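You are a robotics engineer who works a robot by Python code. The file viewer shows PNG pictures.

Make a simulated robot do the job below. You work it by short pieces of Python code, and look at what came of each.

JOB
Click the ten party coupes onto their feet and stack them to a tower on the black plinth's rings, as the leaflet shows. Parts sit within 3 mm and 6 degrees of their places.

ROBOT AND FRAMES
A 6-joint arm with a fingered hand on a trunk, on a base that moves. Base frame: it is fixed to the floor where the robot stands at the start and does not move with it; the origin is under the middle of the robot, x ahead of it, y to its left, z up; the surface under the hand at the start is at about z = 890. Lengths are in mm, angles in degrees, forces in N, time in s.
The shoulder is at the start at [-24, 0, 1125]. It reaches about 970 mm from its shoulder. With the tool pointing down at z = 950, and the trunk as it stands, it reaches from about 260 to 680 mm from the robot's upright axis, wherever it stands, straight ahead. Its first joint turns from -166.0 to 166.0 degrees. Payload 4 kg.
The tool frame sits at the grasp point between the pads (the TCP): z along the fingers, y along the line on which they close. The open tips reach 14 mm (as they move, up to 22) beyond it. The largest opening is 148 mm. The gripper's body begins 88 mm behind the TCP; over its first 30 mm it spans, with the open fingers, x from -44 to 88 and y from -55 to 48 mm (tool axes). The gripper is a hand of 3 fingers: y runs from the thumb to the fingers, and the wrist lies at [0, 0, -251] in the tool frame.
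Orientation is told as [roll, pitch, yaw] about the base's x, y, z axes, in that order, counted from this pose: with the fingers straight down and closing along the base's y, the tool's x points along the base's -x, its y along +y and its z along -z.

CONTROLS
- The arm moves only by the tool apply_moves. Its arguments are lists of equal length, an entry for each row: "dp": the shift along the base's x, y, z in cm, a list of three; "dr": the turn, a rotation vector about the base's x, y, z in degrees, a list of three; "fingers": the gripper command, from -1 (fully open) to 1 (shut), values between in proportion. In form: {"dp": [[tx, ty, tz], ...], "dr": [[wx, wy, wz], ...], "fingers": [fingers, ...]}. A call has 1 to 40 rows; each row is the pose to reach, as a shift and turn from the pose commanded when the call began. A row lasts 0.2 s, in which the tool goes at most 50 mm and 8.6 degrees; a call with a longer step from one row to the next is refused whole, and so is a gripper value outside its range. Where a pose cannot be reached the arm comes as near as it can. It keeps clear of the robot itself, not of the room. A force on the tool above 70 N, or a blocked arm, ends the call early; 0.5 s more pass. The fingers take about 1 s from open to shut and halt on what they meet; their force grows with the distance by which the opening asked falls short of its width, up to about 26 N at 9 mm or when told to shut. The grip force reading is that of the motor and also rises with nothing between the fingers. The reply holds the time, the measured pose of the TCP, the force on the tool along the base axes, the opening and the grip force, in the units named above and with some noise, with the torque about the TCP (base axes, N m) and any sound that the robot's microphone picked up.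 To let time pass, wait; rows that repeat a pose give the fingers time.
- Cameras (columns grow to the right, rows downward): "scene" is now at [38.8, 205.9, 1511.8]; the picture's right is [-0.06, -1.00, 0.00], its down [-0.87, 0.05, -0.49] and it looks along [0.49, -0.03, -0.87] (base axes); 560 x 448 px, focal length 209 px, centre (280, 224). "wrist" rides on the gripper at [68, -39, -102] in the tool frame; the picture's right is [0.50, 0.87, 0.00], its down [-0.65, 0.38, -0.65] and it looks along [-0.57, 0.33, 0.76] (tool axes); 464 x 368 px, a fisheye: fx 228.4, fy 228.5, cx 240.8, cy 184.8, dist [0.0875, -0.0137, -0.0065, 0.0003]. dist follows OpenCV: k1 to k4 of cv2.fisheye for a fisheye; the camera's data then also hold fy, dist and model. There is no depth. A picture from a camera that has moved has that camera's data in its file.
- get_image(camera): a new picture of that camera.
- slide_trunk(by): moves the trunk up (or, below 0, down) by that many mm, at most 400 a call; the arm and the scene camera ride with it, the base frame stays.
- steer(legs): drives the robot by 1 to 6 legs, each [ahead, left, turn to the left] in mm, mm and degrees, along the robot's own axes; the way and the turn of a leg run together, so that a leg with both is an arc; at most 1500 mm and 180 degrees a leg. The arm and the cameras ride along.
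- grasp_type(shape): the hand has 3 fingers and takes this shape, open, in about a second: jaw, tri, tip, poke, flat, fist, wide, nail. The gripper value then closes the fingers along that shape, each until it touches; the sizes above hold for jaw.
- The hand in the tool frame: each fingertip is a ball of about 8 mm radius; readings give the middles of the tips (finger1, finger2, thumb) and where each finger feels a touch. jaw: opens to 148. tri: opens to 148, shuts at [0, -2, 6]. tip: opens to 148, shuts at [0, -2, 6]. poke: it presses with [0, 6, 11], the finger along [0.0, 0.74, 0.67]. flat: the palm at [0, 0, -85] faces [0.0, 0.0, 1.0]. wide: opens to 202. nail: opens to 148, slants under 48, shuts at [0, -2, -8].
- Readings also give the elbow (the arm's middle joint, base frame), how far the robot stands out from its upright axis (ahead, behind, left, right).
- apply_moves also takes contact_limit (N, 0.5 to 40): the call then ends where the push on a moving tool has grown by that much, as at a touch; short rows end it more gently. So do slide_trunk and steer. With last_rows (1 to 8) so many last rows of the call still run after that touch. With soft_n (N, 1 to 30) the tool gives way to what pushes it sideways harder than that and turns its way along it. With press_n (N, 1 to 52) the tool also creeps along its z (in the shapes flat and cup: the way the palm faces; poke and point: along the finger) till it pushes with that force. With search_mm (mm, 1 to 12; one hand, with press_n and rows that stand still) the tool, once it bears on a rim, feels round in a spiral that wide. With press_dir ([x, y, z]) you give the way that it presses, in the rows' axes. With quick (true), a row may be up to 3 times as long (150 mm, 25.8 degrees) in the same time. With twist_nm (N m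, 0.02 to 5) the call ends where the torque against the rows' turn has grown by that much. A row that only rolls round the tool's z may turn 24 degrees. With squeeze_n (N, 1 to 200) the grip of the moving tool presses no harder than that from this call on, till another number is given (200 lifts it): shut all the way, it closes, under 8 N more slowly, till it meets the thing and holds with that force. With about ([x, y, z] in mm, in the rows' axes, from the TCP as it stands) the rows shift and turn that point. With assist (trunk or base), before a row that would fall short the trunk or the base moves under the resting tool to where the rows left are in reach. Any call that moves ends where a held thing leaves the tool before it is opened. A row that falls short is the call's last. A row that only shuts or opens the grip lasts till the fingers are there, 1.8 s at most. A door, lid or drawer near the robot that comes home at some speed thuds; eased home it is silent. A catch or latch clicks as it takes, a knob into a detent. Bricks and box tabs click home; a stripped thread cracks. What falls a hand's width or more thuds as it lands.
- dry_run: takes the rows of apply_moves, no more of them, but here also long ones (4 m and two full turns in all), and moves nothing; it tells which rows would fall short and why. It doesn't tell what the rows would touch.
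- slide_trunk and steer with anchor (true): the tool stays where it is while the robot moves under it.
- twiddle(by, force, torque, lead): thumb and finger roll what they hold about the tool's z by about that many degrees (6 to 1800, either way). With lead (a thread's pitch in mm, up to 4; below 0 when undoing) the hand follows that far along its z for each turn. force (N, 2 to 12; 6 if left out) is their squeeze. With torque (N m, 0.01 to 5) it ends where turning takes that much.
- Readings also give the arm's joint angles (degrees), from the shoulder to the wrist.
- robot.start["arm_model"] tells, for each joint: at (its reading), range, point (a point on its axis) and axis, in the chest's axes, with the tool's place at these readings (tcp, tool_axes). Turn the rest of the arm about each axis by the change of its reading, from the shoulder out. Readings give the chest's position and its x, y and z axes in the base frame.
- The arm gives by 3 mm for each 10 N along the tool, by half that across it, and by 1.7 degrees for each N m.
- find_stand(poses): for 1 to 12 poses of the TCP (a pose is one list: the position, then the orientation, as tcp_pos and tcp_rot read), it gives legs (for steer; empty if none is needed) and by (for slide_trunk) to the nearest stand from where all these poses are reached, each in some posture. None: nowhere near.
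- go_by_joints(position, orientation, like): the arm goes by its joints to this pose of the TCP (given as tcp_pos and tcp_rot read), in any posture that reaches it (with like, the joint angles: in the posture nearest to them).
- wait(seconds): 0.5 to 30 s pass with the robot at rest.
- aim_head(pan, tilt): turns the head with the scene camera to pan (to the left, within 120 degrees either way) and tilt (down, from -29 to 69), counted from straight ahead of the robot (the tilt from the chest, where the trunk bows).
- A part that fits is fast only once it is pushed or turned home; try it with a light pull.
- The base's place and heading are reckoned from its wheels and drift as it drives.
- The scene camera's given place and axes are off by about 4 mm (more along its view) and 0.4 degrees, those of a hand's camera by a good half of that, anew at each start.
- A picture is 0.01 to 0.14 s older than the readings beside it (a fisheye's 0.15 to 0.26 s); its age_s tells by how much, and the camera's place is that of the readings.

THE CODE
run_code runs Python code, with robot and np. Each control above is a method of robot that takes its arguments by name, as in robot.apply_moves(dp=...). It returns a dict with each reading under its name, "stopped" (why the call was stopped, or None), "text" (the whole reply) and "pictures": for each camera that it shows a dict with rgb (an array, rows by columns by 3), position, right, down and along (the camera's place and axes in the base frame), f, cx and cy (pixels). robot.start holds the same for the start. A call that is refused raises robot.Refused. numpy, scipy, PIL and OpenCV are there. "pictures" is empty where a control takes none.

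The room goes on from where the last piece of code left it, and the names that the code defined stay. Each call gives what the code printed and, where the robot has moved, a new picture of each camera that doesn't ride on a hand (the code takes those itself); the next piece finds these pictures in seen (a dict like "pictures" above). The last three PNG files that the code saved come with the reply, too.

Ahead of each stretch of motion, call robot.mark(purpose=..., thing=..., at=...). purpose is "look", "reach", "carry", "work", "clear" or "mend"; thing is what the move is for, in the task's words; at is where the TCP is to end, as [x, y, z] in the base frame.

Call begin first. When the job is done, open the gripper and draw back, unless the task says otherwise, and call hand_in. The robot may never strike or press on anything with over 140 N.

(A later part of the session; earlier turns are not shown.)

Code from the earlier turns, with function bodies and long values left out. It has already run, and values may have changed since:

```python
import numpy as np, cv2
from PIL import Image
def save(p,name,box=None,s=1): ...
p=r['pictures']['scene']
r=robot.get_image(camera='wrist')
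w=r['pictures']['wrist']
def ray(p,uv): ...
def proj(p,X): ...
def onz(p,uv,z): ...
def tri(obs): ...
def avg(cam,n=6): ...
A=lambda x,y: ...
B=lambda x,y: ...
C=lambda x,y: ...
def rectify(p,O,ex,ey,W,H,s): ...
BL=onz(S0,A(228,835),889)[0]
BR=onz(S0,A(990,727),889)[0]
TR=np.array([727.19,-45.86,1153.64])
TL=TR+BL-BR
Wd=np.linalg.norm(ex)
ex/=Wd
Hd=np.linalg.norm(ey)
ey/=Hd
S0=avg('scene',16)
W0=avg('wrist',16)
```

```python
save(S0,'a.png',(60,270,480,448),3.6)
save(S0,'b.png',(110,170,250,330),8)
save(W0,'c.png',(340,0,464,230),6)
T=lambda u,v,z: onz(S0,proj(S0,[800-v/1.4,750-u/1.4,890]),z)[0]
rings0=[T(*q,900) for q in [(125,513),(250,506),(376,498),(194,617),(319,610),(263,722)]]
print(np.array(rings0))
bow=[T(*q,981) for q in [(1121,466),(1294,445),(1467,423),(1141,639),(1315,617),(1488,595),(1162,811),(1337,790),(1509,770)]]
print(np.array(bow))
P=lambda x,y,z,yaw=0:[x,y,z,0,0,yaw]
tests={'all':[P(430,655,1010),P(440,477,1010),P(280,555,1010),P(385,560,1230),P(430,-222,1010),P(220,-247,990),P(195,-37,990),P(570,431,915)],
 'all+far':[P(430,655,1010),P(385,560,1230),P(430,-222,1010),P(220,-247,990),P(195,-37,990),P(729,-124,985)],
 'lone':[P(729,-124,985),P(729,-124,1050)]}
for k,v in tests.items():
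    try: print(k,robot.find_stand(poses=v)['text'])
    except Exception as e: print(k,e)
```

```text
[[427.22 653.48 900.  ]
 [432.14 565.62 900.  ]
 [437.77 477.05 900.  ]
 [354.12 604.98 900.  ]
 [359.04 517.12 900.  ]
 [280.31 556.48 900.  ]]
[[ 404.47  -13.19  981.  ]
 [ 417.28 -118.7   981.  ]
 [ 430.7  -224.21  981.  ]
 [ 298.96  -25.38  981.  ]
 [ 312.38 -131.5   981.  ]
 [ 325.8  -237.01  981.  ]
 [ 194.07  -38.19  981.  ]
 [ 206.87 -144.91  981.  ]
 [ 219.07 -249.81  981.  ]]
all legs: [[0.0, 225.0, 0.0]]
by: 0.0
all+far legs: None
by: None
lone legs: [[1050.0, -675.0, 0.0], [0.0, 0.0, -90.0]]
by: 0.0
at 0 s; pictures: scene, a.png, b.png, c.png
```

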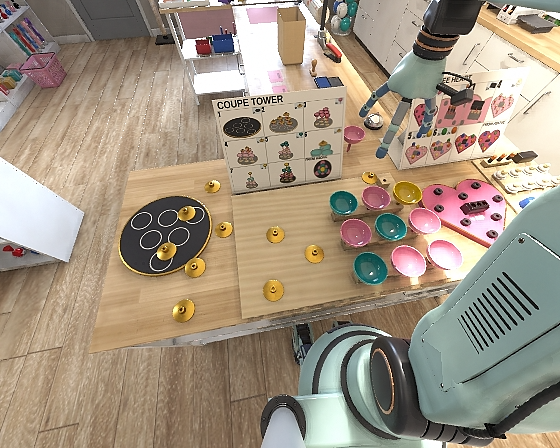

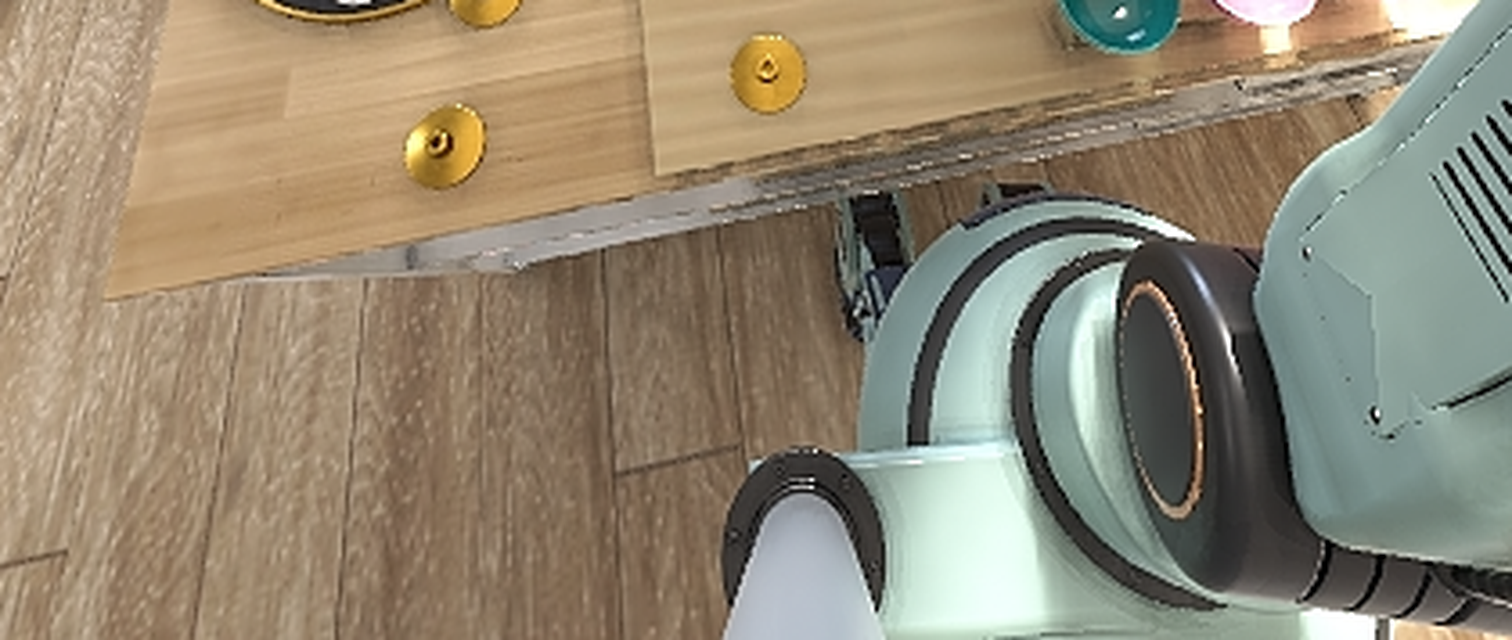

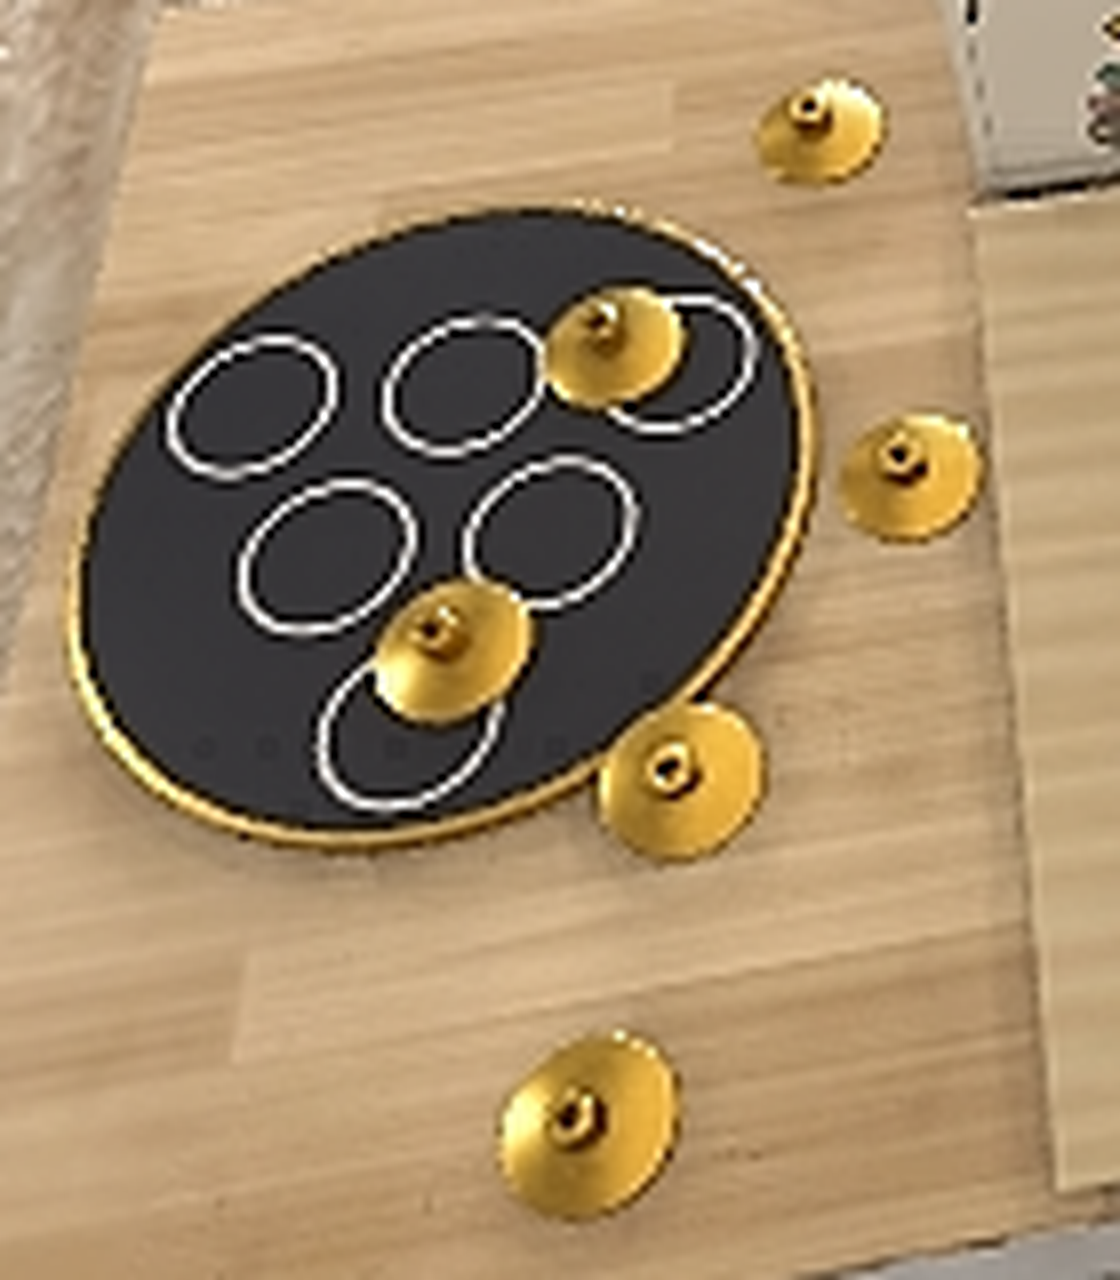

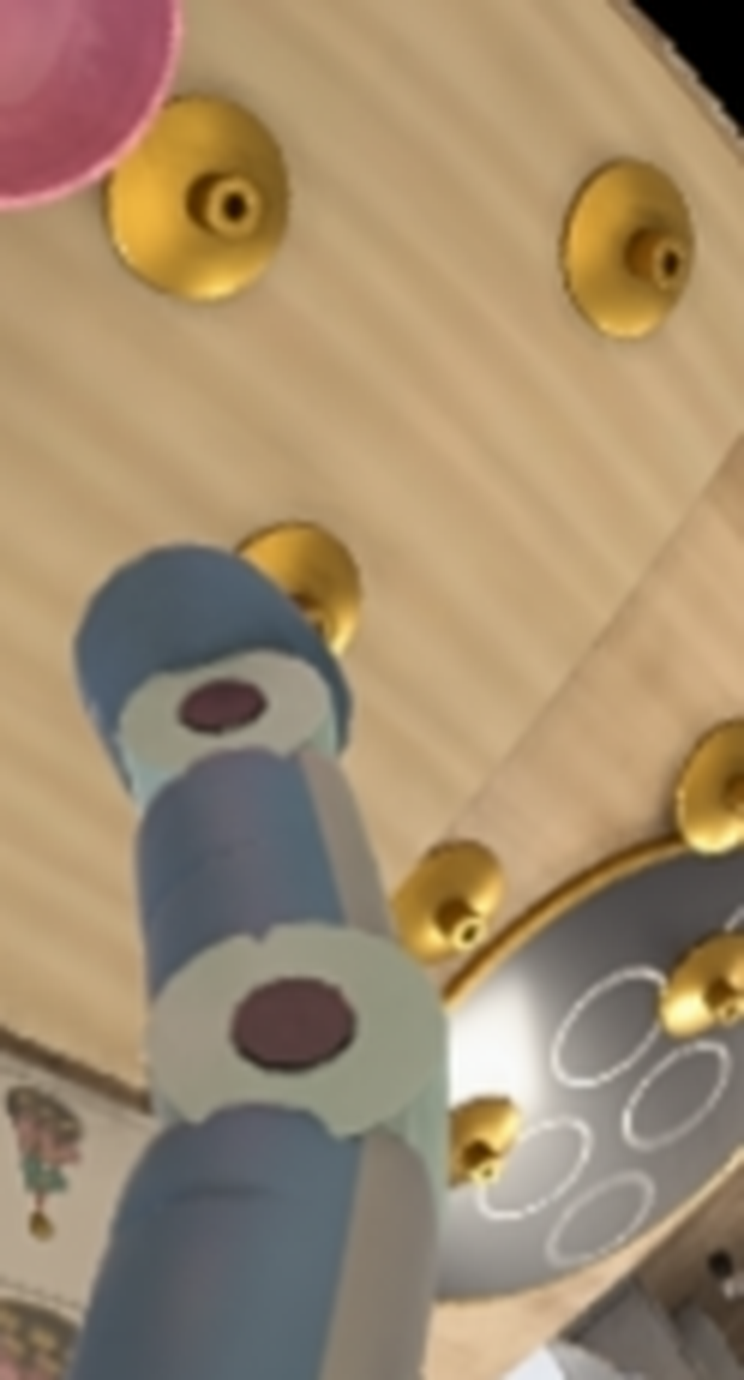

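```python
from scipy.spatial.transform import Rotation as Rot
from scipy.optimize import least_squares
AM=robot.start['arm_model']
R0=np.diag([-1.,1,-1])
def Rtool(rpy): return Rot.from_euler('xyz',rpy,degrees=True).as_matrix()@R0
def rpy_of(R): return Rot.from_matrix(R@R0).as_euler('xyz',degrees=True)
CH_p=np.array(robot.start['chest position']);CH_R=np.array(robot.start['chest axes']).T
def fk(q,chp=CH_p,chR=CH_R):
    p=np.array(AM['tcp'],float);R=np.array(AM['tool_axes']).T
    for i in range(6,-1,-1):
        a=np.array(AM['axis'][i]); 
        if not a.any(): continue
        a=a/np.linalg.norm(a)
        Q=Rot.from_rotvec(a*np.radians(q[i]-AM['at'][i])).as_matrix(); c=np.array(AM['point'][i])
        p=c+Q@(p-c);R=Q@R
    return chp+chR@p,chR@R
print(fk(AM['at']))
idx=[0,1,3,4,5,6]
lo=np.array([AM['range'][i][0] for i in idx]);hi=np.array([AM['range'][i][1] for i in idx])
def ik(p,R,base=(0,0),q0=None):
    chp=CH_p+np.array([base[0],base[1],0])
    q0=np.array(AM['at'] if q0 is None else q0,float)
    q0[0]=-np.degrees(np.arctan2(p[1]-base[1],p[0]-base[0]+24))
    def f(x):
        q=np.zeros(7);q[idx]=x;pp,RR=fk(q,chp)
        return np.r_[pp-p,300*Rot.from_matrix(RR@R.T).as_rotvec()]
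    s=least_squares(f,np.clip(q0[idx],lo+.1,hi-.1),bounds=(lo,hi))
    return np.round(s.x,0),round(np.linalg.norm(s.fun),1)
pts={'R1b':(427,653,1035),'R1f':(427,653,925),'top':(382,562,1240),'L2':(404,608,1140),'block':(539,-210,1010),'F10':(576,-176,935),'F1':(570,431,935),'F9':(173,217,912),'F8':(276,84,912),'F6':(134,469,912),'tealN':(194,-38,975),'tealNh':(194,-38,1100),'yel':(430,-224,1050),'R3':(438,477,940),'R5':(359,517,940),'R6':(280,556,940),'R4':(354,605,930)}
for y in [0,160,200]:
    print('base',y)
    for k,v in pts.items(): print('  ',k,ik(np.array(v,float),Rtool([0,0,30 if v[1]>y else -30]),(-0.117*y,y)))
c=np.array(robot.start['tcp_pos'])
for tgt in [(729,-124,975),(173,217,912),(576,-176,912)]:
    print(robot.dry_run(dp=[list((np.array(tgt)-c)/10)],dr=[[0,0,0]],fingers=[-1])['text'])
```

```text
(array([ 454.81,  -73.5 , 1199.47]), array([[-1., -0.,  0.],
       [-0.,  1.,  0.],
       [-0.,  0., -1.]]))
base 0
   R1b (array([-57.,  68.,  12.,  -6.,  87., -64.]), np.float64(66.3))
   R1f (array([-56.,  76.,  12.,  -6.,  81., -64.]), np.float64(55.0))
   top (array([-58.,  51.,  12.,  -7., 107., -65.]), np.float64(48.0))
   L2 (array([-57.,  60.,  12.,  -7.,  98., -64.]), np.float64(51.5))
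   block (array([ 21.,  34.,  75.,   3.,  63., -82.]), np.float64(0.0))
   F10 (array([ 17.,  43.,  71.,   3.,  58., -78.]), np.float64(0.0))
   F1 (array([-37.,  73.,  12.,  -5.,  87., -84.]), np.float64(10.1))
   F9 (array([-49.,  11., 144., -16.,  21., -56.]), np.float64(0.0))
   F8 (array([-16.,  10., 141.,  -6.,  22., -99.]), np.float64(0.0))
   F6 (array([-72.,  33., 106., -11.,  39., -39.]), np.float64(0.0))
   tealN (array([ 11.,  -8., 147.,   2.,  37., -72.]), np.float64(28.0))
   tealNh (array([ 11., -28., 140.,   2.,  60., -72.]), np.float64(0.0))
   yel (array([ 28.,  18.,  97.,   4.,  59., -90.]), np.float64(0.0))
   R3 (array([-47.,  52.,  58.,  -6.,  66., -71.]), np.float64(0.0))
   R5 (array([-54.,  48.,  65.,  -7.,  62., -63.]), np.float64(0.0))
   R6 (array([-62.,  48.,  69.,  -8.,  60., -54.]), np.float64(0.0))
   R4 (array([-59.,  68.,  29.,  -7.,  79., -60.]), np.float64(0.0))
base 160
   R1b (array([-48.,  52.,  42.,  -6.,  82., -72.]), np.float64(0.0))
   R1f (array([-47.,  56.,  51.,  -6.,  68., -71.]), np.float64(0.0))
   top (array([-47.,  30.,  47.,  -6.,  97., -74.]), np.float64(0.0))
   L2 (array([-48.,  38.,  49.,  -6.,  87., -72.]), np.float64(0.0))
   block (array([ 33.,  54.,  40.,   4.,  81., -94.]), np.float64(0.0))
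   F10 (array([ 29.,  61.,  37.,   4.,  76., -90.]), np.float64(0.0))
   F1 (array([-24.,  51.,  55.,  -3.,  66., -95.]), np.float64(0.0))
   F9 (array([ -15.,    6.,  147.,   -5.,   24., -100.]), np.float64(40.0))
   F8 (array([ 14.,  12., 138.,   5.,  23., -78.]), np.float64(0.0))
   F6 (array([-61.,  18., 133., -15.,  26., -45.]), np.float64(0.0))
   tealN (array([  42.,    2.,  139.,    9.,   34., -109.]), np.float64(0.0))
   tealNh (array([  44.,  -12.,  128.,    6.,   58., -107.]), np.float64(0.0))
   yel (array([  41.,   35.,   70.,    5.,   70., -102.]), np.float64(0.0))
   R3 (array([-34.,  36.,  86.,  -5.,  52., -83.]), np.float64(0.0))
   R5 (array([-42.,  32.,  95.,  -7.,  47., -73.]), np.float64(0.0))
   R6 (array([-52.,  30., 101.,  -9.,  44., -62.]), np.float64(0.0))
   R4 (array([-49.,  41.,  80.,  -7.,  54., -67.]), np.float64(0.0))
base 200
   R1b (array([-45.,  45.,  54.,  -6.,  76., -74.]), np.float64(0.0))
   R1f (array([-44.,  51.,  61.,  -6.,  63., -73.]), np.float64(0.0))
   top (array([-44.,  24.,  56.,  -5.,  94., -77.]), np.float64(0.0))
   L2 (array([-45.,  33.,  59.,  -5.,  83., -75.]), np.float64(0.0))
   block (array([ 36.,  67.,  12.,   4.,  94., -95.]), np.float64(3.8))
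   F10 (array([ 32.,  73.,  12.,   4.,  88., -91.]), np.float64(5.6))
   F1 (array([-21.,  49.,  60.,  -3.,  64., -98.]), np.float64(0.0))
   F9 (array([  -5.,    6.,  147.,   -1.,   24., -114.]), np.float64(41.6))
   F8 (array([ 20.,  14., 135.,   6.,  24., -86.]), np.float64(0.0))
   F6 (array([-57.,  15., 139., -16.,  23., -48.]), np.float64(0.0))
   tealN (array([  46.,    6.,  134.,    9.,   36., -114.]), np.float64(0.0))
   tealNh (array([  49.,   -7.,  124.,    7.,   58., -112.]), np.float64(0.0))
   yel (array([  43.,   40.,   60.,    5.,   74., -104.]), np.float64(0.0))
   R3 (array([-30.,  34.,  90.,  -5.,  50., -87.]), np.float64(0.0))
   R5 (array([-39.,  29., 100.,  -7.,  45., -77.]), np.float64(0.0))
   R6 (array([-48.,  26., 107.,  -9.,  42., -66.]), np.float64(0.0))
   R4 (array([-46.,  37.,  87.,  -7.,  50., -70.]), np.float64(0.0))
would fall short: row 1 (row 1: the arm is stretched; short by 67.0 mm and 0.0 degrees; no clear posture reaches the last pose from here; it does with the base 100.0 mm ahead and 0.0 to the left; it does with the tool turned by [0.0, -30.0, 0.0] degrees about the base axes; with assist the robot looks for a place from which the rows are in reach)
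fingertips at the last pose, as now bent (base frame): [[658.0, -83.0, 968.0], [800.0, -83.0, 968.0], [729.0, -206.0, 968.0]]
every row is in reach
fingertips at the last pose, as now bent (base frame): [[102.0, 258.0, 905.0], [244.0, 258.0, 905.0], [173.0, 135.0, 905.0]]
every row is in reach
fingertips at the last pose, as now bent (base frame): [[505.0, -135.0, 905.0], [647.0, -135.0, 905.0], [576.0, -258.0, 905.0]]
at 0 s; pictures: scene
```

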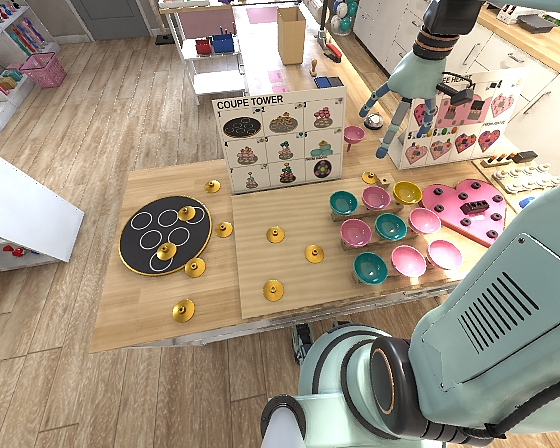

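```python
ST={'r':robot.start}
LOG=[]
def upd(r):
    ST['r']=r; return r
def cur(): return np.array(ST['r']['tcp_pos'],float),Rtool(ST['r']['tcp_rot'])
def fcmd(w): return float(np.clip(1-2*w/148.,-1,1))
ST['f']=-1.
def brief(r):
    ks=['time_s','stopped','tcp_pos','tcp_rot','contact_force','grip_width','gripper_force','fingertips']
    print(' | '.join(f"{k}={r.get(k)}" for k in ks))
    extra={k:v for k,v in r.items() if k not in ks+['text','pictures','wrist_torque','shape','joint angles','elbow','trunk travel left (down, up)','robot x, y, heading','stands out','chest position','chest axes','head pan, tilt']}
    if extra: print('   ',extra)
def plan(wps,rot=None,f=None,vmax=42,acc=14,rnd=45,fspan=(0,.7),rspan=(0.0,1.0),vend=None):
    p0,Rc=cur(); P=[p0]+[np.array(w,float) for w in wps]
    pts=[P[0]]
    for i in range(1,len(P)-1):
        a,b,c=P[i-1],P[i],P[i+1];la=np.linalg.norm(b-a);lc=np.linalg.norm(c-b)
        r1=min(rnd,la*.5);r2=min(rnd,lc*.5)
        s=b+(a-b)/la*r1;e=b+(c-b)/lc*r2
        for t in np.linspace(0,1,12): pts.append((1-t)**2*s+2*t*(1-t)*b+t*t*e)
    pts.append(P[-1]);pts=np.array(pts)
    L=np.r_[0,np.cumsum(np.linalg.norm(np.diff(pts,axis=0),axis=1)+1e-9)];D=L[-1]
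    rv=np.zeros(3) if rot is None else np.degrees(Rot.from_matrix((Rtool(rot) if np.ndim(rot)==1 else rot)@Rc.T).as_rotvec())
    n=1
    while True:
        k=np.arange(n); v=np.minimum(np.minimum((k+.7)*acc,(n-k-.5)*acc*.8),vmax)
        if v.sum()>=D:
            s=np.cumsum(v)/v.sum()
            u=np.clip((s-rspan[0])/(rspan[1]-rspan[0]),0,1)
            if np.max(np.diff(np.r_[0,u]))*np.linalg.norm(rv)<=8.2: break
        n+=1
    pos=np.stack([np.interp(s*D,L,pts[:,i]) for i in range(3)],1)
    f0=ST['f']; f1=f0 if f is None else f
    fs=f0+(f1-f0)*np.clip((s-fspan[0])/(fspan[1]-fspan[0]),0,1)
    return dict(dp=((pos-p0)/10).round(4).tolist(),dr=(u[:,None]*rv).round(4).tolist(),fingers=[float(x) for x in fs])
def run(rows,quiet=False,**kw):
    r=upd(robot.apply_moves(**rows,**kw)); ST['f']=rows['fingers'][-1]
    if not quiet: brief(r)
    return r
def go(wps,rot=None,f=None,kw={},**k): return run(plan(wps,rot,f,**k),**kw)
def grip(f,**kw): return run(dict(dp=[[0,0,0]],dr=[[0,0,0]],fingers=[f]),**kw)
PICS={}
def look(name,n=3,cam='wrist'):
    p=avg(cam,n); p['tcp'],p['R']=cur(); p['tips']=np.array(ST['r']['fingertips']); p['base']=ST['r']['robot x, y, heading']; PICS[name]=p; return p
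W0['tcp'],W0['R']=cur(); PICS['W0']=W0
F9=np.array([173,218,912.])
rows=plan([(270,150,1080),(173,218,975)],[0,0,20],fcmd(44),rnd=90)
print(len(rows['dp']),robot.dry_run(**rows)['text'])
robot.mark(purpose='reach',thing='foot',at=F9.tolist())
r=run(rows); print(r['text'])
p=look('F9h'); save(p,'a.png',None,3)
```

```text
15 every row is in reach
fingertips at the last pose, as now bent (base frame): [[92.0, 232.0, 968.0], [226.0, 281.0, 968.0], [201.0, 141.0, 968.0]]
time_s=3.5 | stopped=None | tcp_pos=[172.4, 216.8, 975.6] | tcp_rot=[-0.3, -0.2, 19.9] | contact_force=[0.2, 0.1, -0.8] | grip_width=43.7 | gripper_force=0.0 | fingertips=[[25.9, 15.1, 5.5], [-25.7, 15.6, 5.9], [0.1, -30.5, 5.2]]
    {"joints allow a turn about the tool's z of": [220.0, -120.0]}
time_s: 3.5
tcp_pos: [172.4, 216.8, 975.6]
tcp_rot: [-0.3, -0.2, 19.9]
contact_force: [0.2, 0.1, -0.8]
wrist_torque: [-0.03, -0.04, 0.0]
grip_width: 43.7
gripper_force: 0.0
shape: jaw
fingertips: [[25.9, 15.1, 5.5], [-25.7, 15.6, 5.9], [0.1, -30.5, 5.2]]
joint angles: [-50.3, 0.5, 0.0, 141.6, -11.2, 33.5, -50.5]
elbow: [50.2, 31.2, 1493.0]
joints allow a turn about the tool's z of: [220.0, -120.0]
trunk travel left (down, up): [-275.0, 42.0]
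robot x, y, heading: [1.0, 1.4, -0.2]
stands out: [260.0, 278.0, 338.0, 260.0]
chest position: [-54.5, -0.0, 1129.5]
chest axes: [[0.9912, 0.0, -0.1322], [0.0, 1.0, 0.0], [0.1322, 0.0, 0.9912]]
head pan, tilt: [-3.6, 60.6]
at 4 s; pictures: scene, a.png
```

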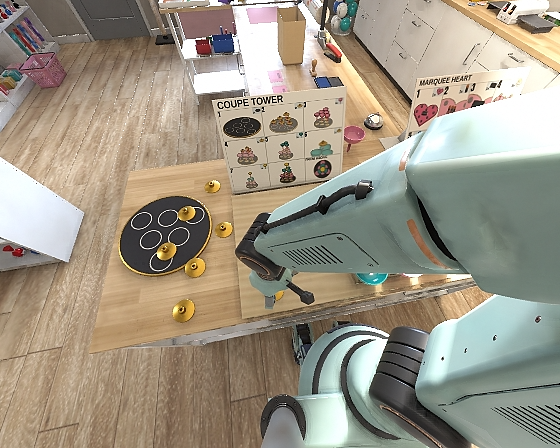

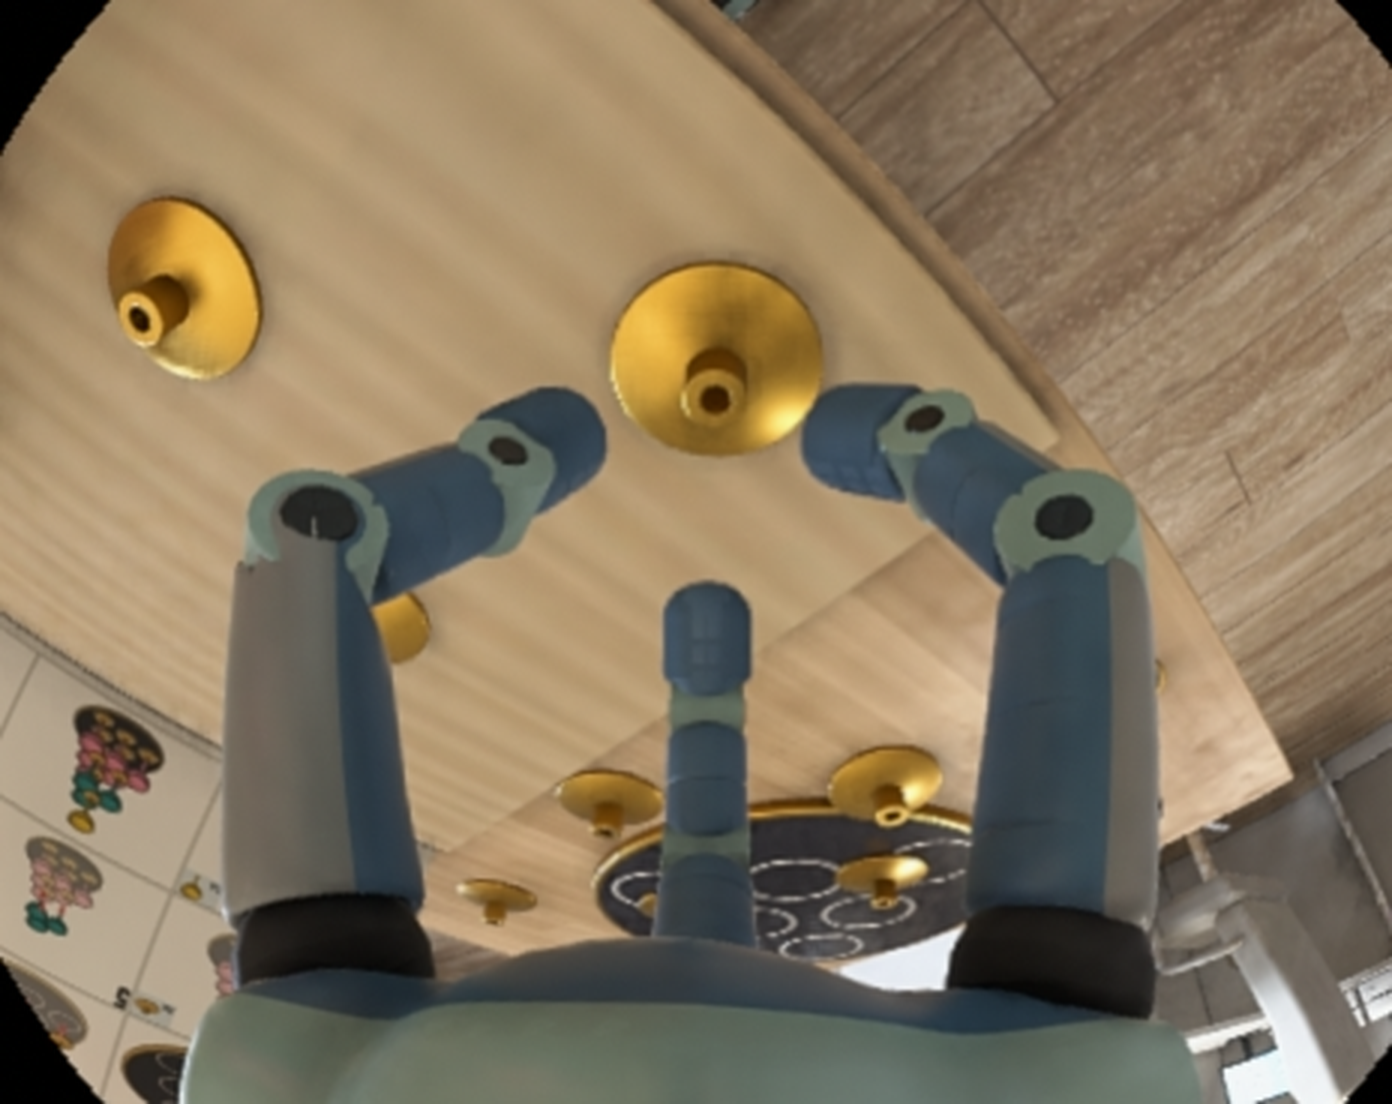

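```python
from scipy.ndimage import map_coordinates,gaussian_filter
def toolcam(p):
    q=dict(p);R=p['R'];q['position']=R.T@(p['position']-p['tcp'])
    for k in ['right','down','along']: q[k]=R.T@p[k]
    return q
p=PICS['F9h'];tc=toolcam(p);print({k:tc[k] for k in ['position','right','down','along']})
def fingerpt(tc,uv,off,az=30):
    e=np.array([np.cos(np.radians(az)),np.sin(np.radians(az)),0]);n=np.array([e[1],-e[0],0])*(1 if az==30 else -1)
    d=ray(tc,uv)[0];t=(off-tc['position']@n)/(d@n);X=tc['position']+t*d
    return np.round([X@e,X[2]],1)
print('pip',fingerpt(tc,C(1063,517),9),'dip',fingerpt(tc,C(924,418),8),'tip',fingerpt(tc,C(855,440),0))
print('pip',fingerpt(tc,C(319,512),9,-90),'dip',fingerpt(tc,C(508,451),8,-90),'tip',fingerpt(tc,C(555,440),0,-90))
print('open: pip',fingerpt(tc,C(1167,512),9),'dip',fingerpt(tc,C(1131,353),8))
print(proj(tc,p['tips'])*3+1.5)
def circ(c,r,n=(0,0,1),N=90):
    n=np.array(n,float);n/=np.linalg.norm(n);a=np.cross([0,1,0],n);a/=np.linalg.norm(a);b=np.cross(n,a)
    t=np.linspace(0,2*np.pi,N,endpoint=False)
    return np.array(c)+r*(np.cos(t)[:,None]*a+np.sin(t)[:,None]*b)
def overlay(p,curves,name,box=None,s=6,pts=[]):
    im=Image.fromarray(p['rgb']); box=box or (0,0,im.width,im.height); box=[int(b) for b in box]
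    im=np.array(im.crop(box).resize((int((box[2]-box[0])*s),int((box[3]-box[1])*s)),Image.BICUBIC))
    cols=[(255,0,0),(0,255,0),(0,120,255),(255,0,255),(0,255,255)]
    for i,X in enumerate(curves):
        uv=(proj(p,X)+.5-np.array(box[:2]))*s-.5
        for u in uv: cv2.circle(im,(int(round(u[0])),int(round(u[1]))),1,cols[i%5],-1)
    for u in pts:
        u=(np.array(u)+.5-np.array(box[:2]))*s-.5; cv2.circle(im,(int(round(u[0])),int(round(u[1]))),2,(255,255,255),-1)
    if name: Image.fromarray(im).save(name)
    return im
for n,a,c,w in [('F9',B(692,553),C(714,398),C(1354,130)),('F8',B(861,405),C(139,318),C(1136,102))]:
    print(n,tri([(S0,a),(p,c),(W0,w)]),tri([(p,c),(W0,w)]))
save(p,'a.png',(195,80,285,160),12); save(p,'b.png',(25,55,105,135),12); save(p,'c.png',(140,235,340,325),7)
```

```text
{'position': array([  67.34,  -38.88, -100.83]), 'right': array([ 0.5 ,  0.87, -0.  ]), 'down': array([-0.66,  0.38, -0.65]), 'along': array([-0.56,  0.33,  0.76])}
pip [ 50.4 -41.9] dip [40.4 -9.4] tip [27.7  5.7]
pip [ 56.9 -45.3] dip [ 40.2 -19. ] tip [33.8  0.7]
open: pip [ 60.8 -47.5] dip [ 72.1 -15.8]
[[867.05 435.77]
 [725.88 610.38]
 [576.76 434.05]]
F9 (array([174.9 , 218.46, 916.57]), [array([-0. , -1.1]), array([ 2.5, -3.4]), array([0.4, 0.3])]) (array([176.67, 217.22, 918.71]), [array([-0.4, -1.9]), array([0.3, 0.7])])
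F8 (array([277.44,  85.28, 917.47]), [array([-0.1, -1.1]), array([ 1.4, -3.8]), array([0.9, 0.1])]) (array([279.54,  84.85, 918.5 ]), [array([-0.4, -1.9]), array([0.3, 1. ])])
at 4 s; pictures: a.png, b.png, c.png
```

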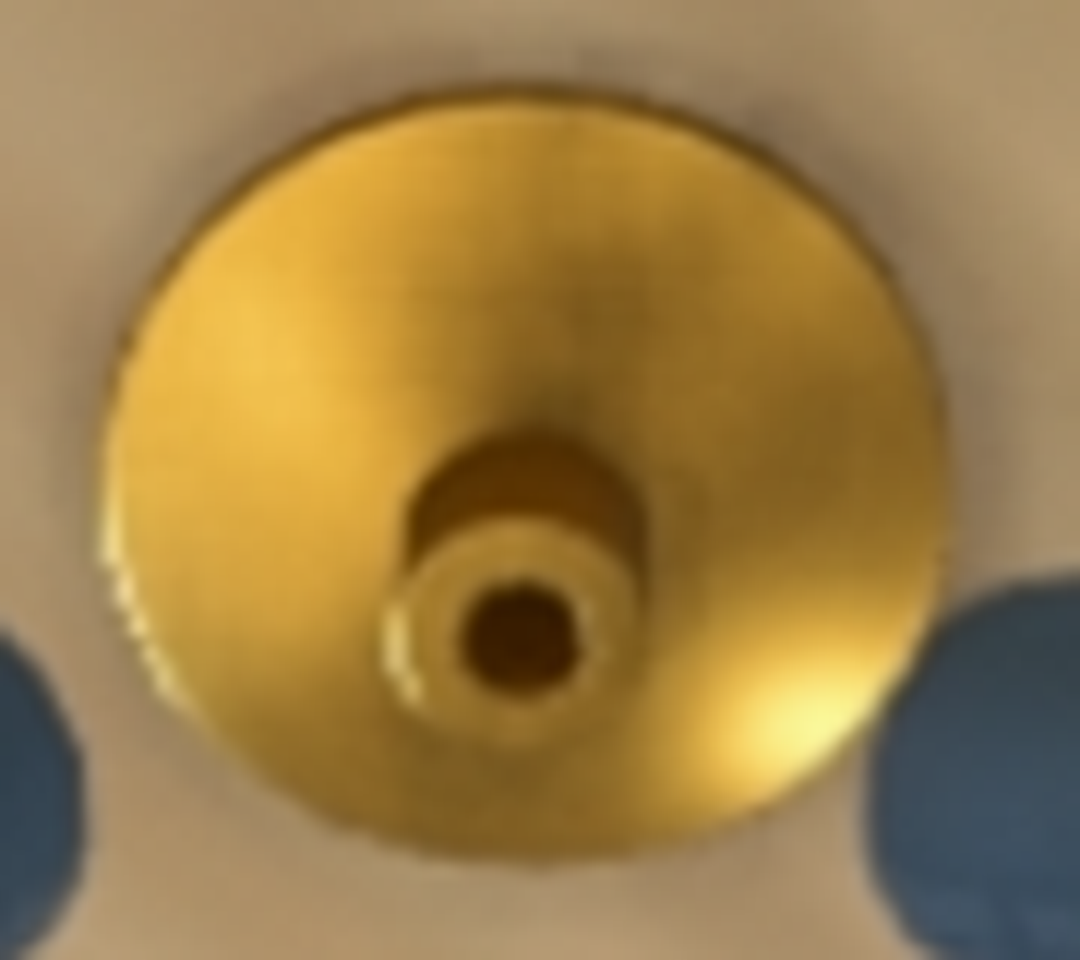

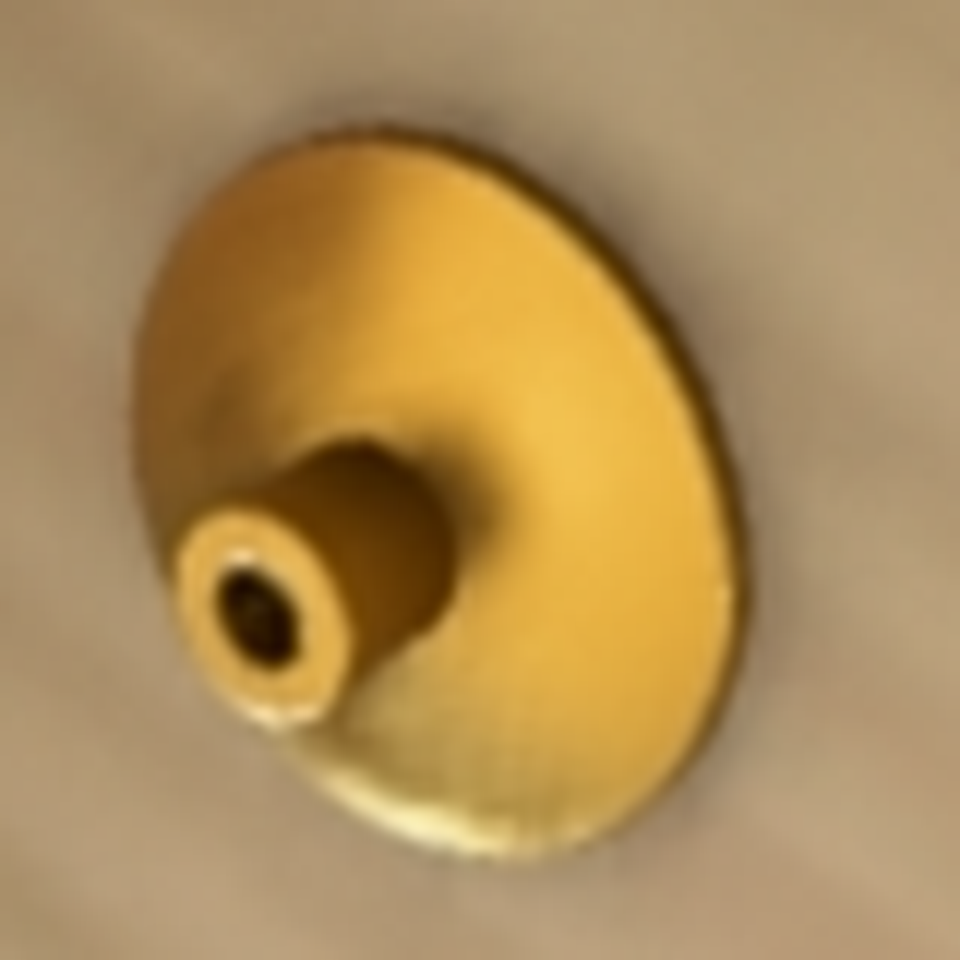

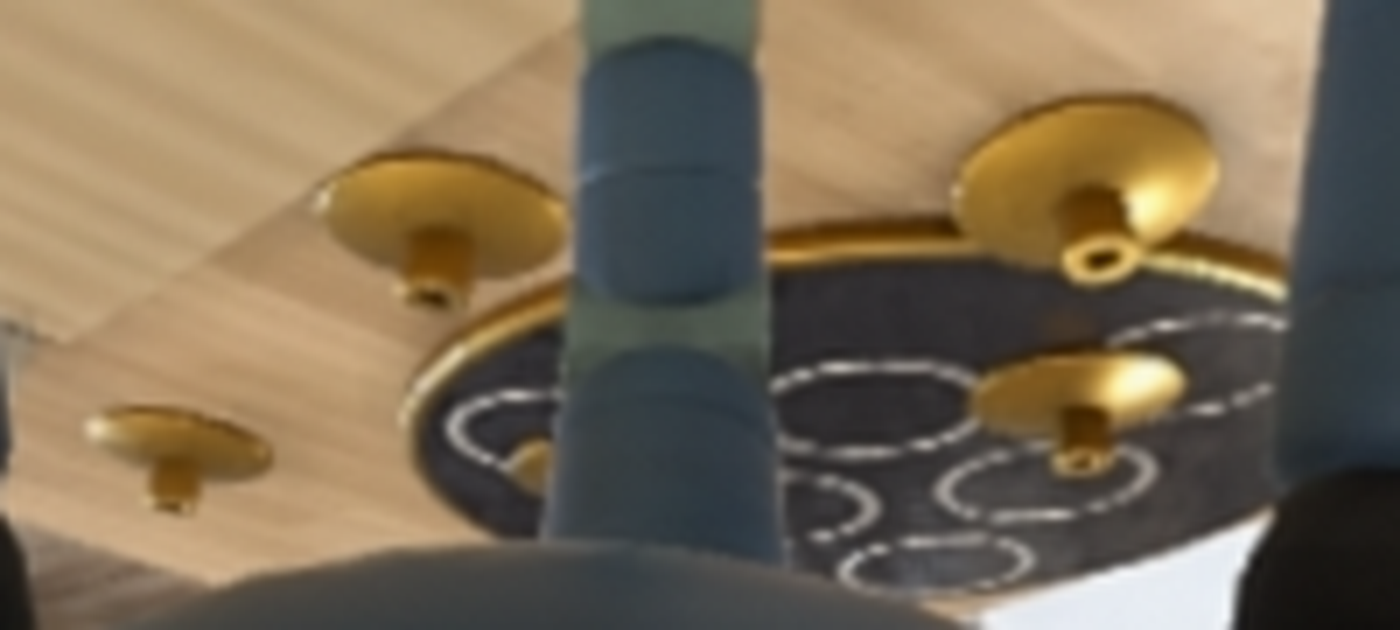

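```python
for i in range(3):
    q=robot.get_image(camera='wrist'); w=q['pictures']['wrist']; print(w['position'],w['right'],w['along'],q['text'][:200])
def chan(p,kind):
    I=p['rgb'].astype(float);R,G,Bc=I[...,0],I[...,1],I[...,2]
    if kind=='gold': return (np.minimum(R,G*1.4)-Bc)/(R+25)*100
    if kind=='lum': return I.mean(2)
    if kind=='blue': return (Bc-R)/(R+Bc+20)*100
    if kind=='pink': return (R+Bc-2*G)/(R+G+Bc+30)*200
    if kind=='teal': return (G-R)/(R+G+20)*100
def fingermask(p,d=2):
    I=p['rgb'].astype(float);R,G,Bc=I[...,0],I[...,1],I[...,2]
    m=((Bc>R*1.2)&(Bc>G*1.05))|((G>R*1.0)&(G>Bc*1.04)&(G<R*1.35)&(G>70))
    return cv2.dilate(m.astype(np.uint8),np.ones((2*d+1,2*d+1),np.uint8))>0
def edges(p,X,img,sign,w=4,thr=3,mask=None,ridge=False):
    uv=proj(p,X);t=np.roll(uv,-1,0)-np.roll(uv,1,0);t/=np.linalg.norm(t,axis=1,keepdims=True)
    n=np.stack([t[:,1],-t[:,0]],1);n*=np.sign(((uv-uv.mean(0))*n).sum(1).mean())
    s=np.arange(-w,w+.01,.1);out=[];ids=[]
    g=gaussian_filter(img,.6)
    for i in range(len(uv)):
        Q=uv[i]+s[:,None]*n[i]
        if Q.min()<2 or Q[:,0].max()>img.shape[1]-3 or Q[:,1].max()>img.shape[0]-3: continue
        v=map_coordinates(g,[Q[:,1],Q[:,0]],order=3,mode='nearest',prefilter=False)
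        d=(v-v.min()) if ridge else np.gradient(v,.1)*sign
        k=d.argmax()
        if d[k]<thr or k<2 or k>len(s)-3: continue
        if mask is not None and mask[int(round(Q[k,1])),int(round(Q[k,0]))]: continue
        out.append(Q[k]);ids.append(i)
    return np.array(out).reshape(-1,2),np.array(ids,int)
def circres(p,uv,c,r,n=(0,0,1)):
    # residual in px of edge points against a 3D circle
    n=np.array(n,float);n/=np.linalg.norm(n);d=ray(p,uv);t=((c-p['position'])@n)/(d@n)
    X=p['position']+d*t[:,None];e=X-c;e/=np.linalg.norm(e,axis=1,keepdims=True);Y=c+r*e
    tg=np.cross(n,e);a=proj(p,Y);b=proj(p,Y+tg*.3)-a;b/=np.linalg.norm(b,axis=1,keepdims=True)
    return (uv-a)[:,0]*b[:,1]-(uv-a)[:,1]*b[:,0]
p=PICS['F9h']
for nm,uv0 in [('F9',C(714,398)),('F8',C(139,318))]:
    c=onz(p,uv0,916)[0];c[2]=892
    for it in range(3):
        e,_=edges(p,circ(c,30),chan(p,'gold'),-1,w=5 if it==0 else 2.5,mask=fingermask(p))
        s=least_squares(lambda x:circres(p,e,x,30),c,loss='soft_l1',f_scale=.3);c=s.x
    print(nm,c,np.std(s.fun),len(e))
    for H in [22,24,26]: print(H,onz(p,uv0,c[2]+H-1)[0]-c)
    b=proj(p,c)[0];overlay(p,[circ(c,30),circ(c+[0,0,23],8),circ(c+[0,0,10],8),circ(c+[0,0,23],3.5)],nm+'.png',(b[0]-45,b[1]-45,b[0]+45,b[1]+45),10,pts=e)
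```

```text
[ 121.8  157.7 1076.4] [-0.77  0.64 -0.01] [ 0.42  0.5  -0.76] taken
[ 121.8  157.7 1076.4] [-0.77  0.64 -0.01] [ 0.42  0.5  -0.76] taken
[ 121.8  157.7 1076.4] [-0.77  0.64 -0.01] [ 0.42  0.5  -0.76] taken
F9 [177.05 218.7  899.59] 0.5538423625017186 82
22 [-0.18 -0.76 21.  ]
24 [-0.89 -1.53 23.  ]
26 [-1.6  -2.31 25.  ]
F8 [278.6   87.23 900.18] 0.7336128742858179 90
22 [-0.37 -0.02 21.  ]
24 [-2.39  0.89 23.  ]
26 [-4.41  1.8  25.  ]
at 4 s; pictures: F9.png, F8.png
```

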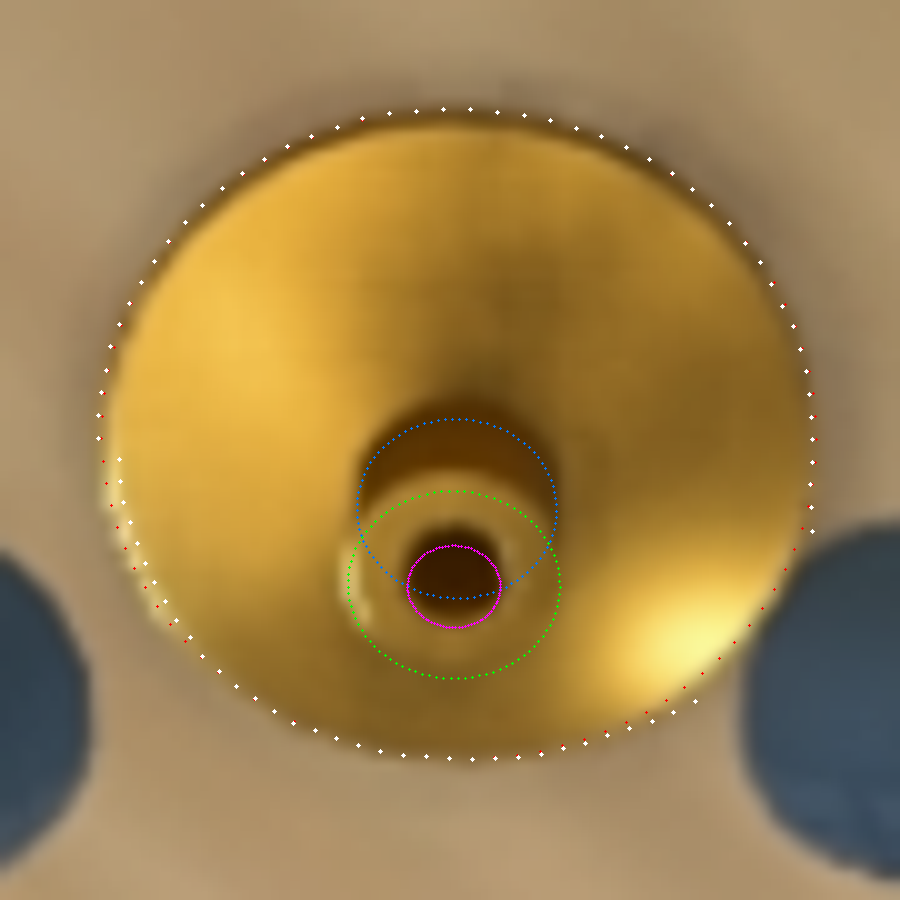

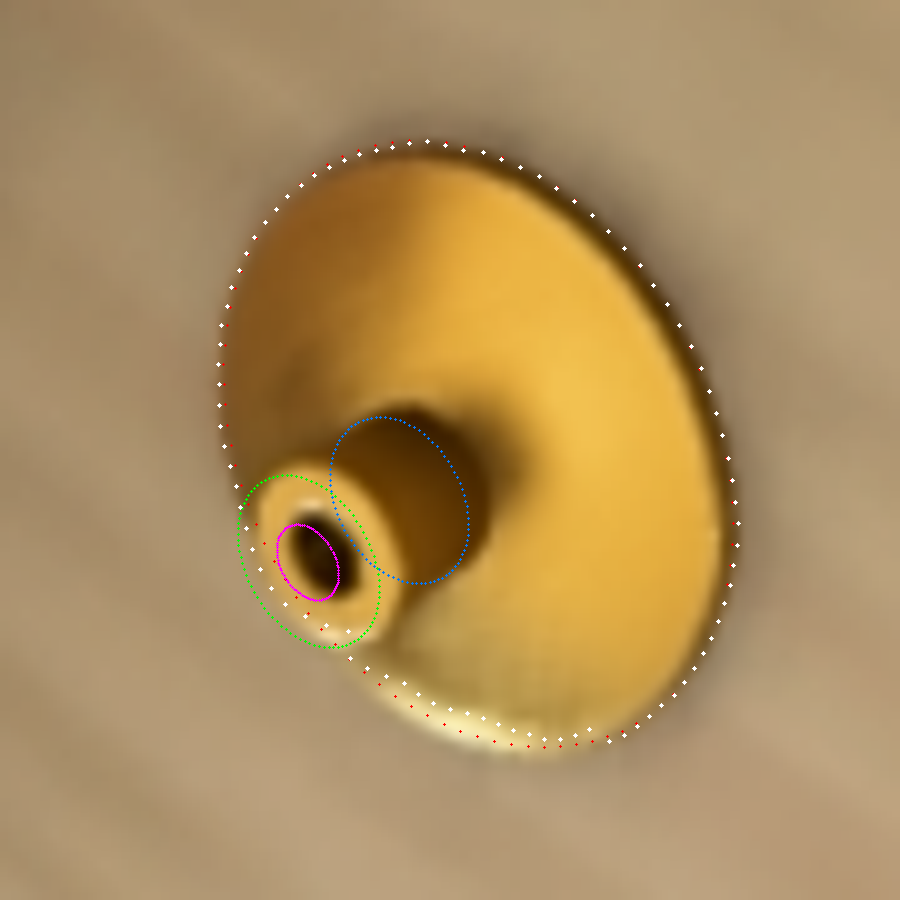

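```python
for i in range(2):
    r=upd(robot.wait(seconds=0.5)); brief(r)
    w=robot.get_image(camera='wrist')['pictures']['wrist']; w['tcp'],w['R']=cur(); t=toolcam(w)
    print(w['position'],t['position'],np.round(t['right'],4).tolist(),np.round(t['along'],4).tolist())
def corr(p,x):
    # x: shift along camera right,down,along (mm); rotation about them (deg)
    q=dict(p);M=np.stack([p['right'],p['down'],p['along']],1)
    U,_,Vt=np.linalg.svd(M);M=U@Vt
    q['position']=p['position']+M@x[:3];M2=M@Rot.from_rotvec(np.radians(x[3:6])).as_matrix()
    q['right'],q['down'],q['along']=M2.T;return q
p=PICS['F9h']
Z=lambda x0,y0,s,u,v:(x0+u/s-.5,y0+v/s-.5)
obs={'F9':[('S',B(692,553)),('W0',Z(340,0,6,668,260)),('F9h',Z(195,80,12,520,637))],
'F8':[('S',B(861,405)),('W0',Z(340,0,6,233,205)),('F9h',Z(25,55,12,258,616))],
'F3':[('S',Z(110,170,8,899,455)),('W0',Z(340,0,6,466,931)),('F9h',Z(140,235,7,432,296))],
'F5':[('S',Z(110,170,8,670,768)),('F9h',Z(140,235,7,1102,258))],
'F4':[('S',Z(110,170,8,433,630)),('F9h',Z(140,235,7,1082,460))],
'F2':[('S',Z(110,170,8,600,322)),('W0',Z(340,0,6,486,1170))],
'F1':[('S',Z(110,170,8,808,107)),('F9h',Z(140,235,7,173,506))],
'F10':[('S',Z(320,100,10,520,743)),('W0',Z(100,50,7,413,354))],
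'blk':[('S',Z(320,100,10,645,802)),('W0',Z(100,50,7,327,171))],
'tip':[('S',Z(320,100,10,273,517)),('W0',Z(100,50,7,429,795))],
'R5':[('S',Z(110,170,8,552,533)),('W0',Z(340,0,6,610,1026)),('F9h',Z(140,235,7,875,410))],
'R4':[('S',Z(110,170,8,328,556)),('W0',Z(340,0,6,676,1094)),('F9h',Z(140,235,7,1047,478))],
'R1':[('S',Z(110,170,8,253,407)),('W0',Z(340,0,6,600,1219)),('F9h',Z(140,235,7,936,563))]}
PICS['S']=S0;names=list(obs)
X0=np.array([tri([(PICS[k],u) for k,u in obs[n]])[0] for n in names])
def res(x):
    cw,cs=x[:6],x[6:12];X=x[12:].reshape(-1,3);o=[cw[:3]/2.5,cw[3:]/.25,cs[:3]/4,cs[3:]/.4]
    cams={k:corr(PICS[k],cs if k=='S' else cw) for k in ['S','W0','F9h']}
    for n,Xi in zip(names,X):
        for k,u in obs[n]: o.append((proj(cams[k],Xi)[0]-u)/.4)
    o.append([(proj(toolcam(cams['F9h']),[-26.2,15.1,5.5])[0,0]-235.2)/.5,(proj(toolcam(cams['W0']),[-71,41,5.5])[0,0]-236.5)/.5])
    return np.concatenate(o)
s=least_squares(res,np.r_[np.zeros(12),X0.ravel()],loss='soft_l1');print(s.x[:12]);print(s.fun)
for n,Xi in zip(names,s.x[12:].reshape(-1,3)):print(n,Xi)
CW=s.x[:6].copy();CS=s.x[6:12].copy();XB=dict(zip(names,s.x[12:].reshape(-1,3)))
```

```text
time_s=4.0 | stopped=None | tcp_pos=[172.5, 216.8, 975.7] | tcp_rot=[-0.2, -0.2, 19.9] | contact_force=[0.2, -0.1, 0.3] | grip_width=43.7 | gripper_force=0.1 | fingertips=[[25.9, 15.1, 5.5], [-25.7, 15.6, 5.9], [0.1, -30.5, 5.2]]
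    {'mean force': [0.02, -0.3, 0.08]}
[ 121.9  157.7 1076.5] [  67.34  -38.7  -100.9 ] [0.5016, 0.8651, 0.0005] [-0.5643, 0.3267, 0.758]
time_s=4.5 | stopped=None | tcp_pos=[172.5, 216.9, 975.7] | tcp_rot=[-0.2, -0.2, 19.9] | contact_force=[0.1, 0.6, -0.4] | grip_width=43.7 | gripper_force=0.2 | fingertips=[[25.9, 15.1, 5.5], [-25.7, 15.6, 5.9], [0.1, -30.5, 5.2]]
    {'mean force': [0.22, 0.04, -0.14]}
[ 122.   157.7 1076.5] [  67.28  -38.83 -100.9 ] [0.5016, 0.8651, 0.0005] [-0.5643, 0.3267, 0.758]
[ 3.42 -0.95 -0.57 -0.07 -0.02  0.25 -0.22 -2.89  0.99  0.01 -0.15  0.25]
[ 1.37 -0.38 -0.23 -0.28 -0.07  0.98 -0.06 -0.72  0.25  0.02 -0.37  0.62  0.1   0.42  0.01  0.22 -0.07  0.   -0.13 -0.23  0.07  0.09 -0.02 -0.12  0.55 -0.64
  0.12  0.12  0.33 -0.14  0.04 -0.12  0.06 -0.03  0.14 -0.43  0.26 -0.09  0.02  0.04 -0.    0.03 -0.11  0.09 -0.09  0.   -0.54 -0.61 -0.08 -0.34  0.12  0.1
  0.03  0.07  0.36  0.95 -0.    0.46 -0.59  0.15  0.75 -0.   -0.82 -0.33 -0.19  0.27 -0.42 -0.38 -0.08  0.4   0.17 -0.01 -0.29  0.02  0.3   0.16  0.49 -0.61]
F9 [174.35 220.75 918.43]
F8 [276.57  87.83 918.67]
F3 [386.78 377.54 908.67]
F5 [255.72 451.73 914.05]
F4 [316.42 549.02 917.11]
F2 [454.79 507.64 916.73]
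F1 [575.28 434.14 908.33]
F10 [ 571.38 -170.04  917.76]
blk [ 533.98 -204.87  922.96]
tip [ 731.67 -122.75  883.62]
R5 [366.22 522.61 895.04]
R4 [362.09 612.28 893.99]
R1 [436.67 661.21 893.78]
at 5 s; pictures: scene
```

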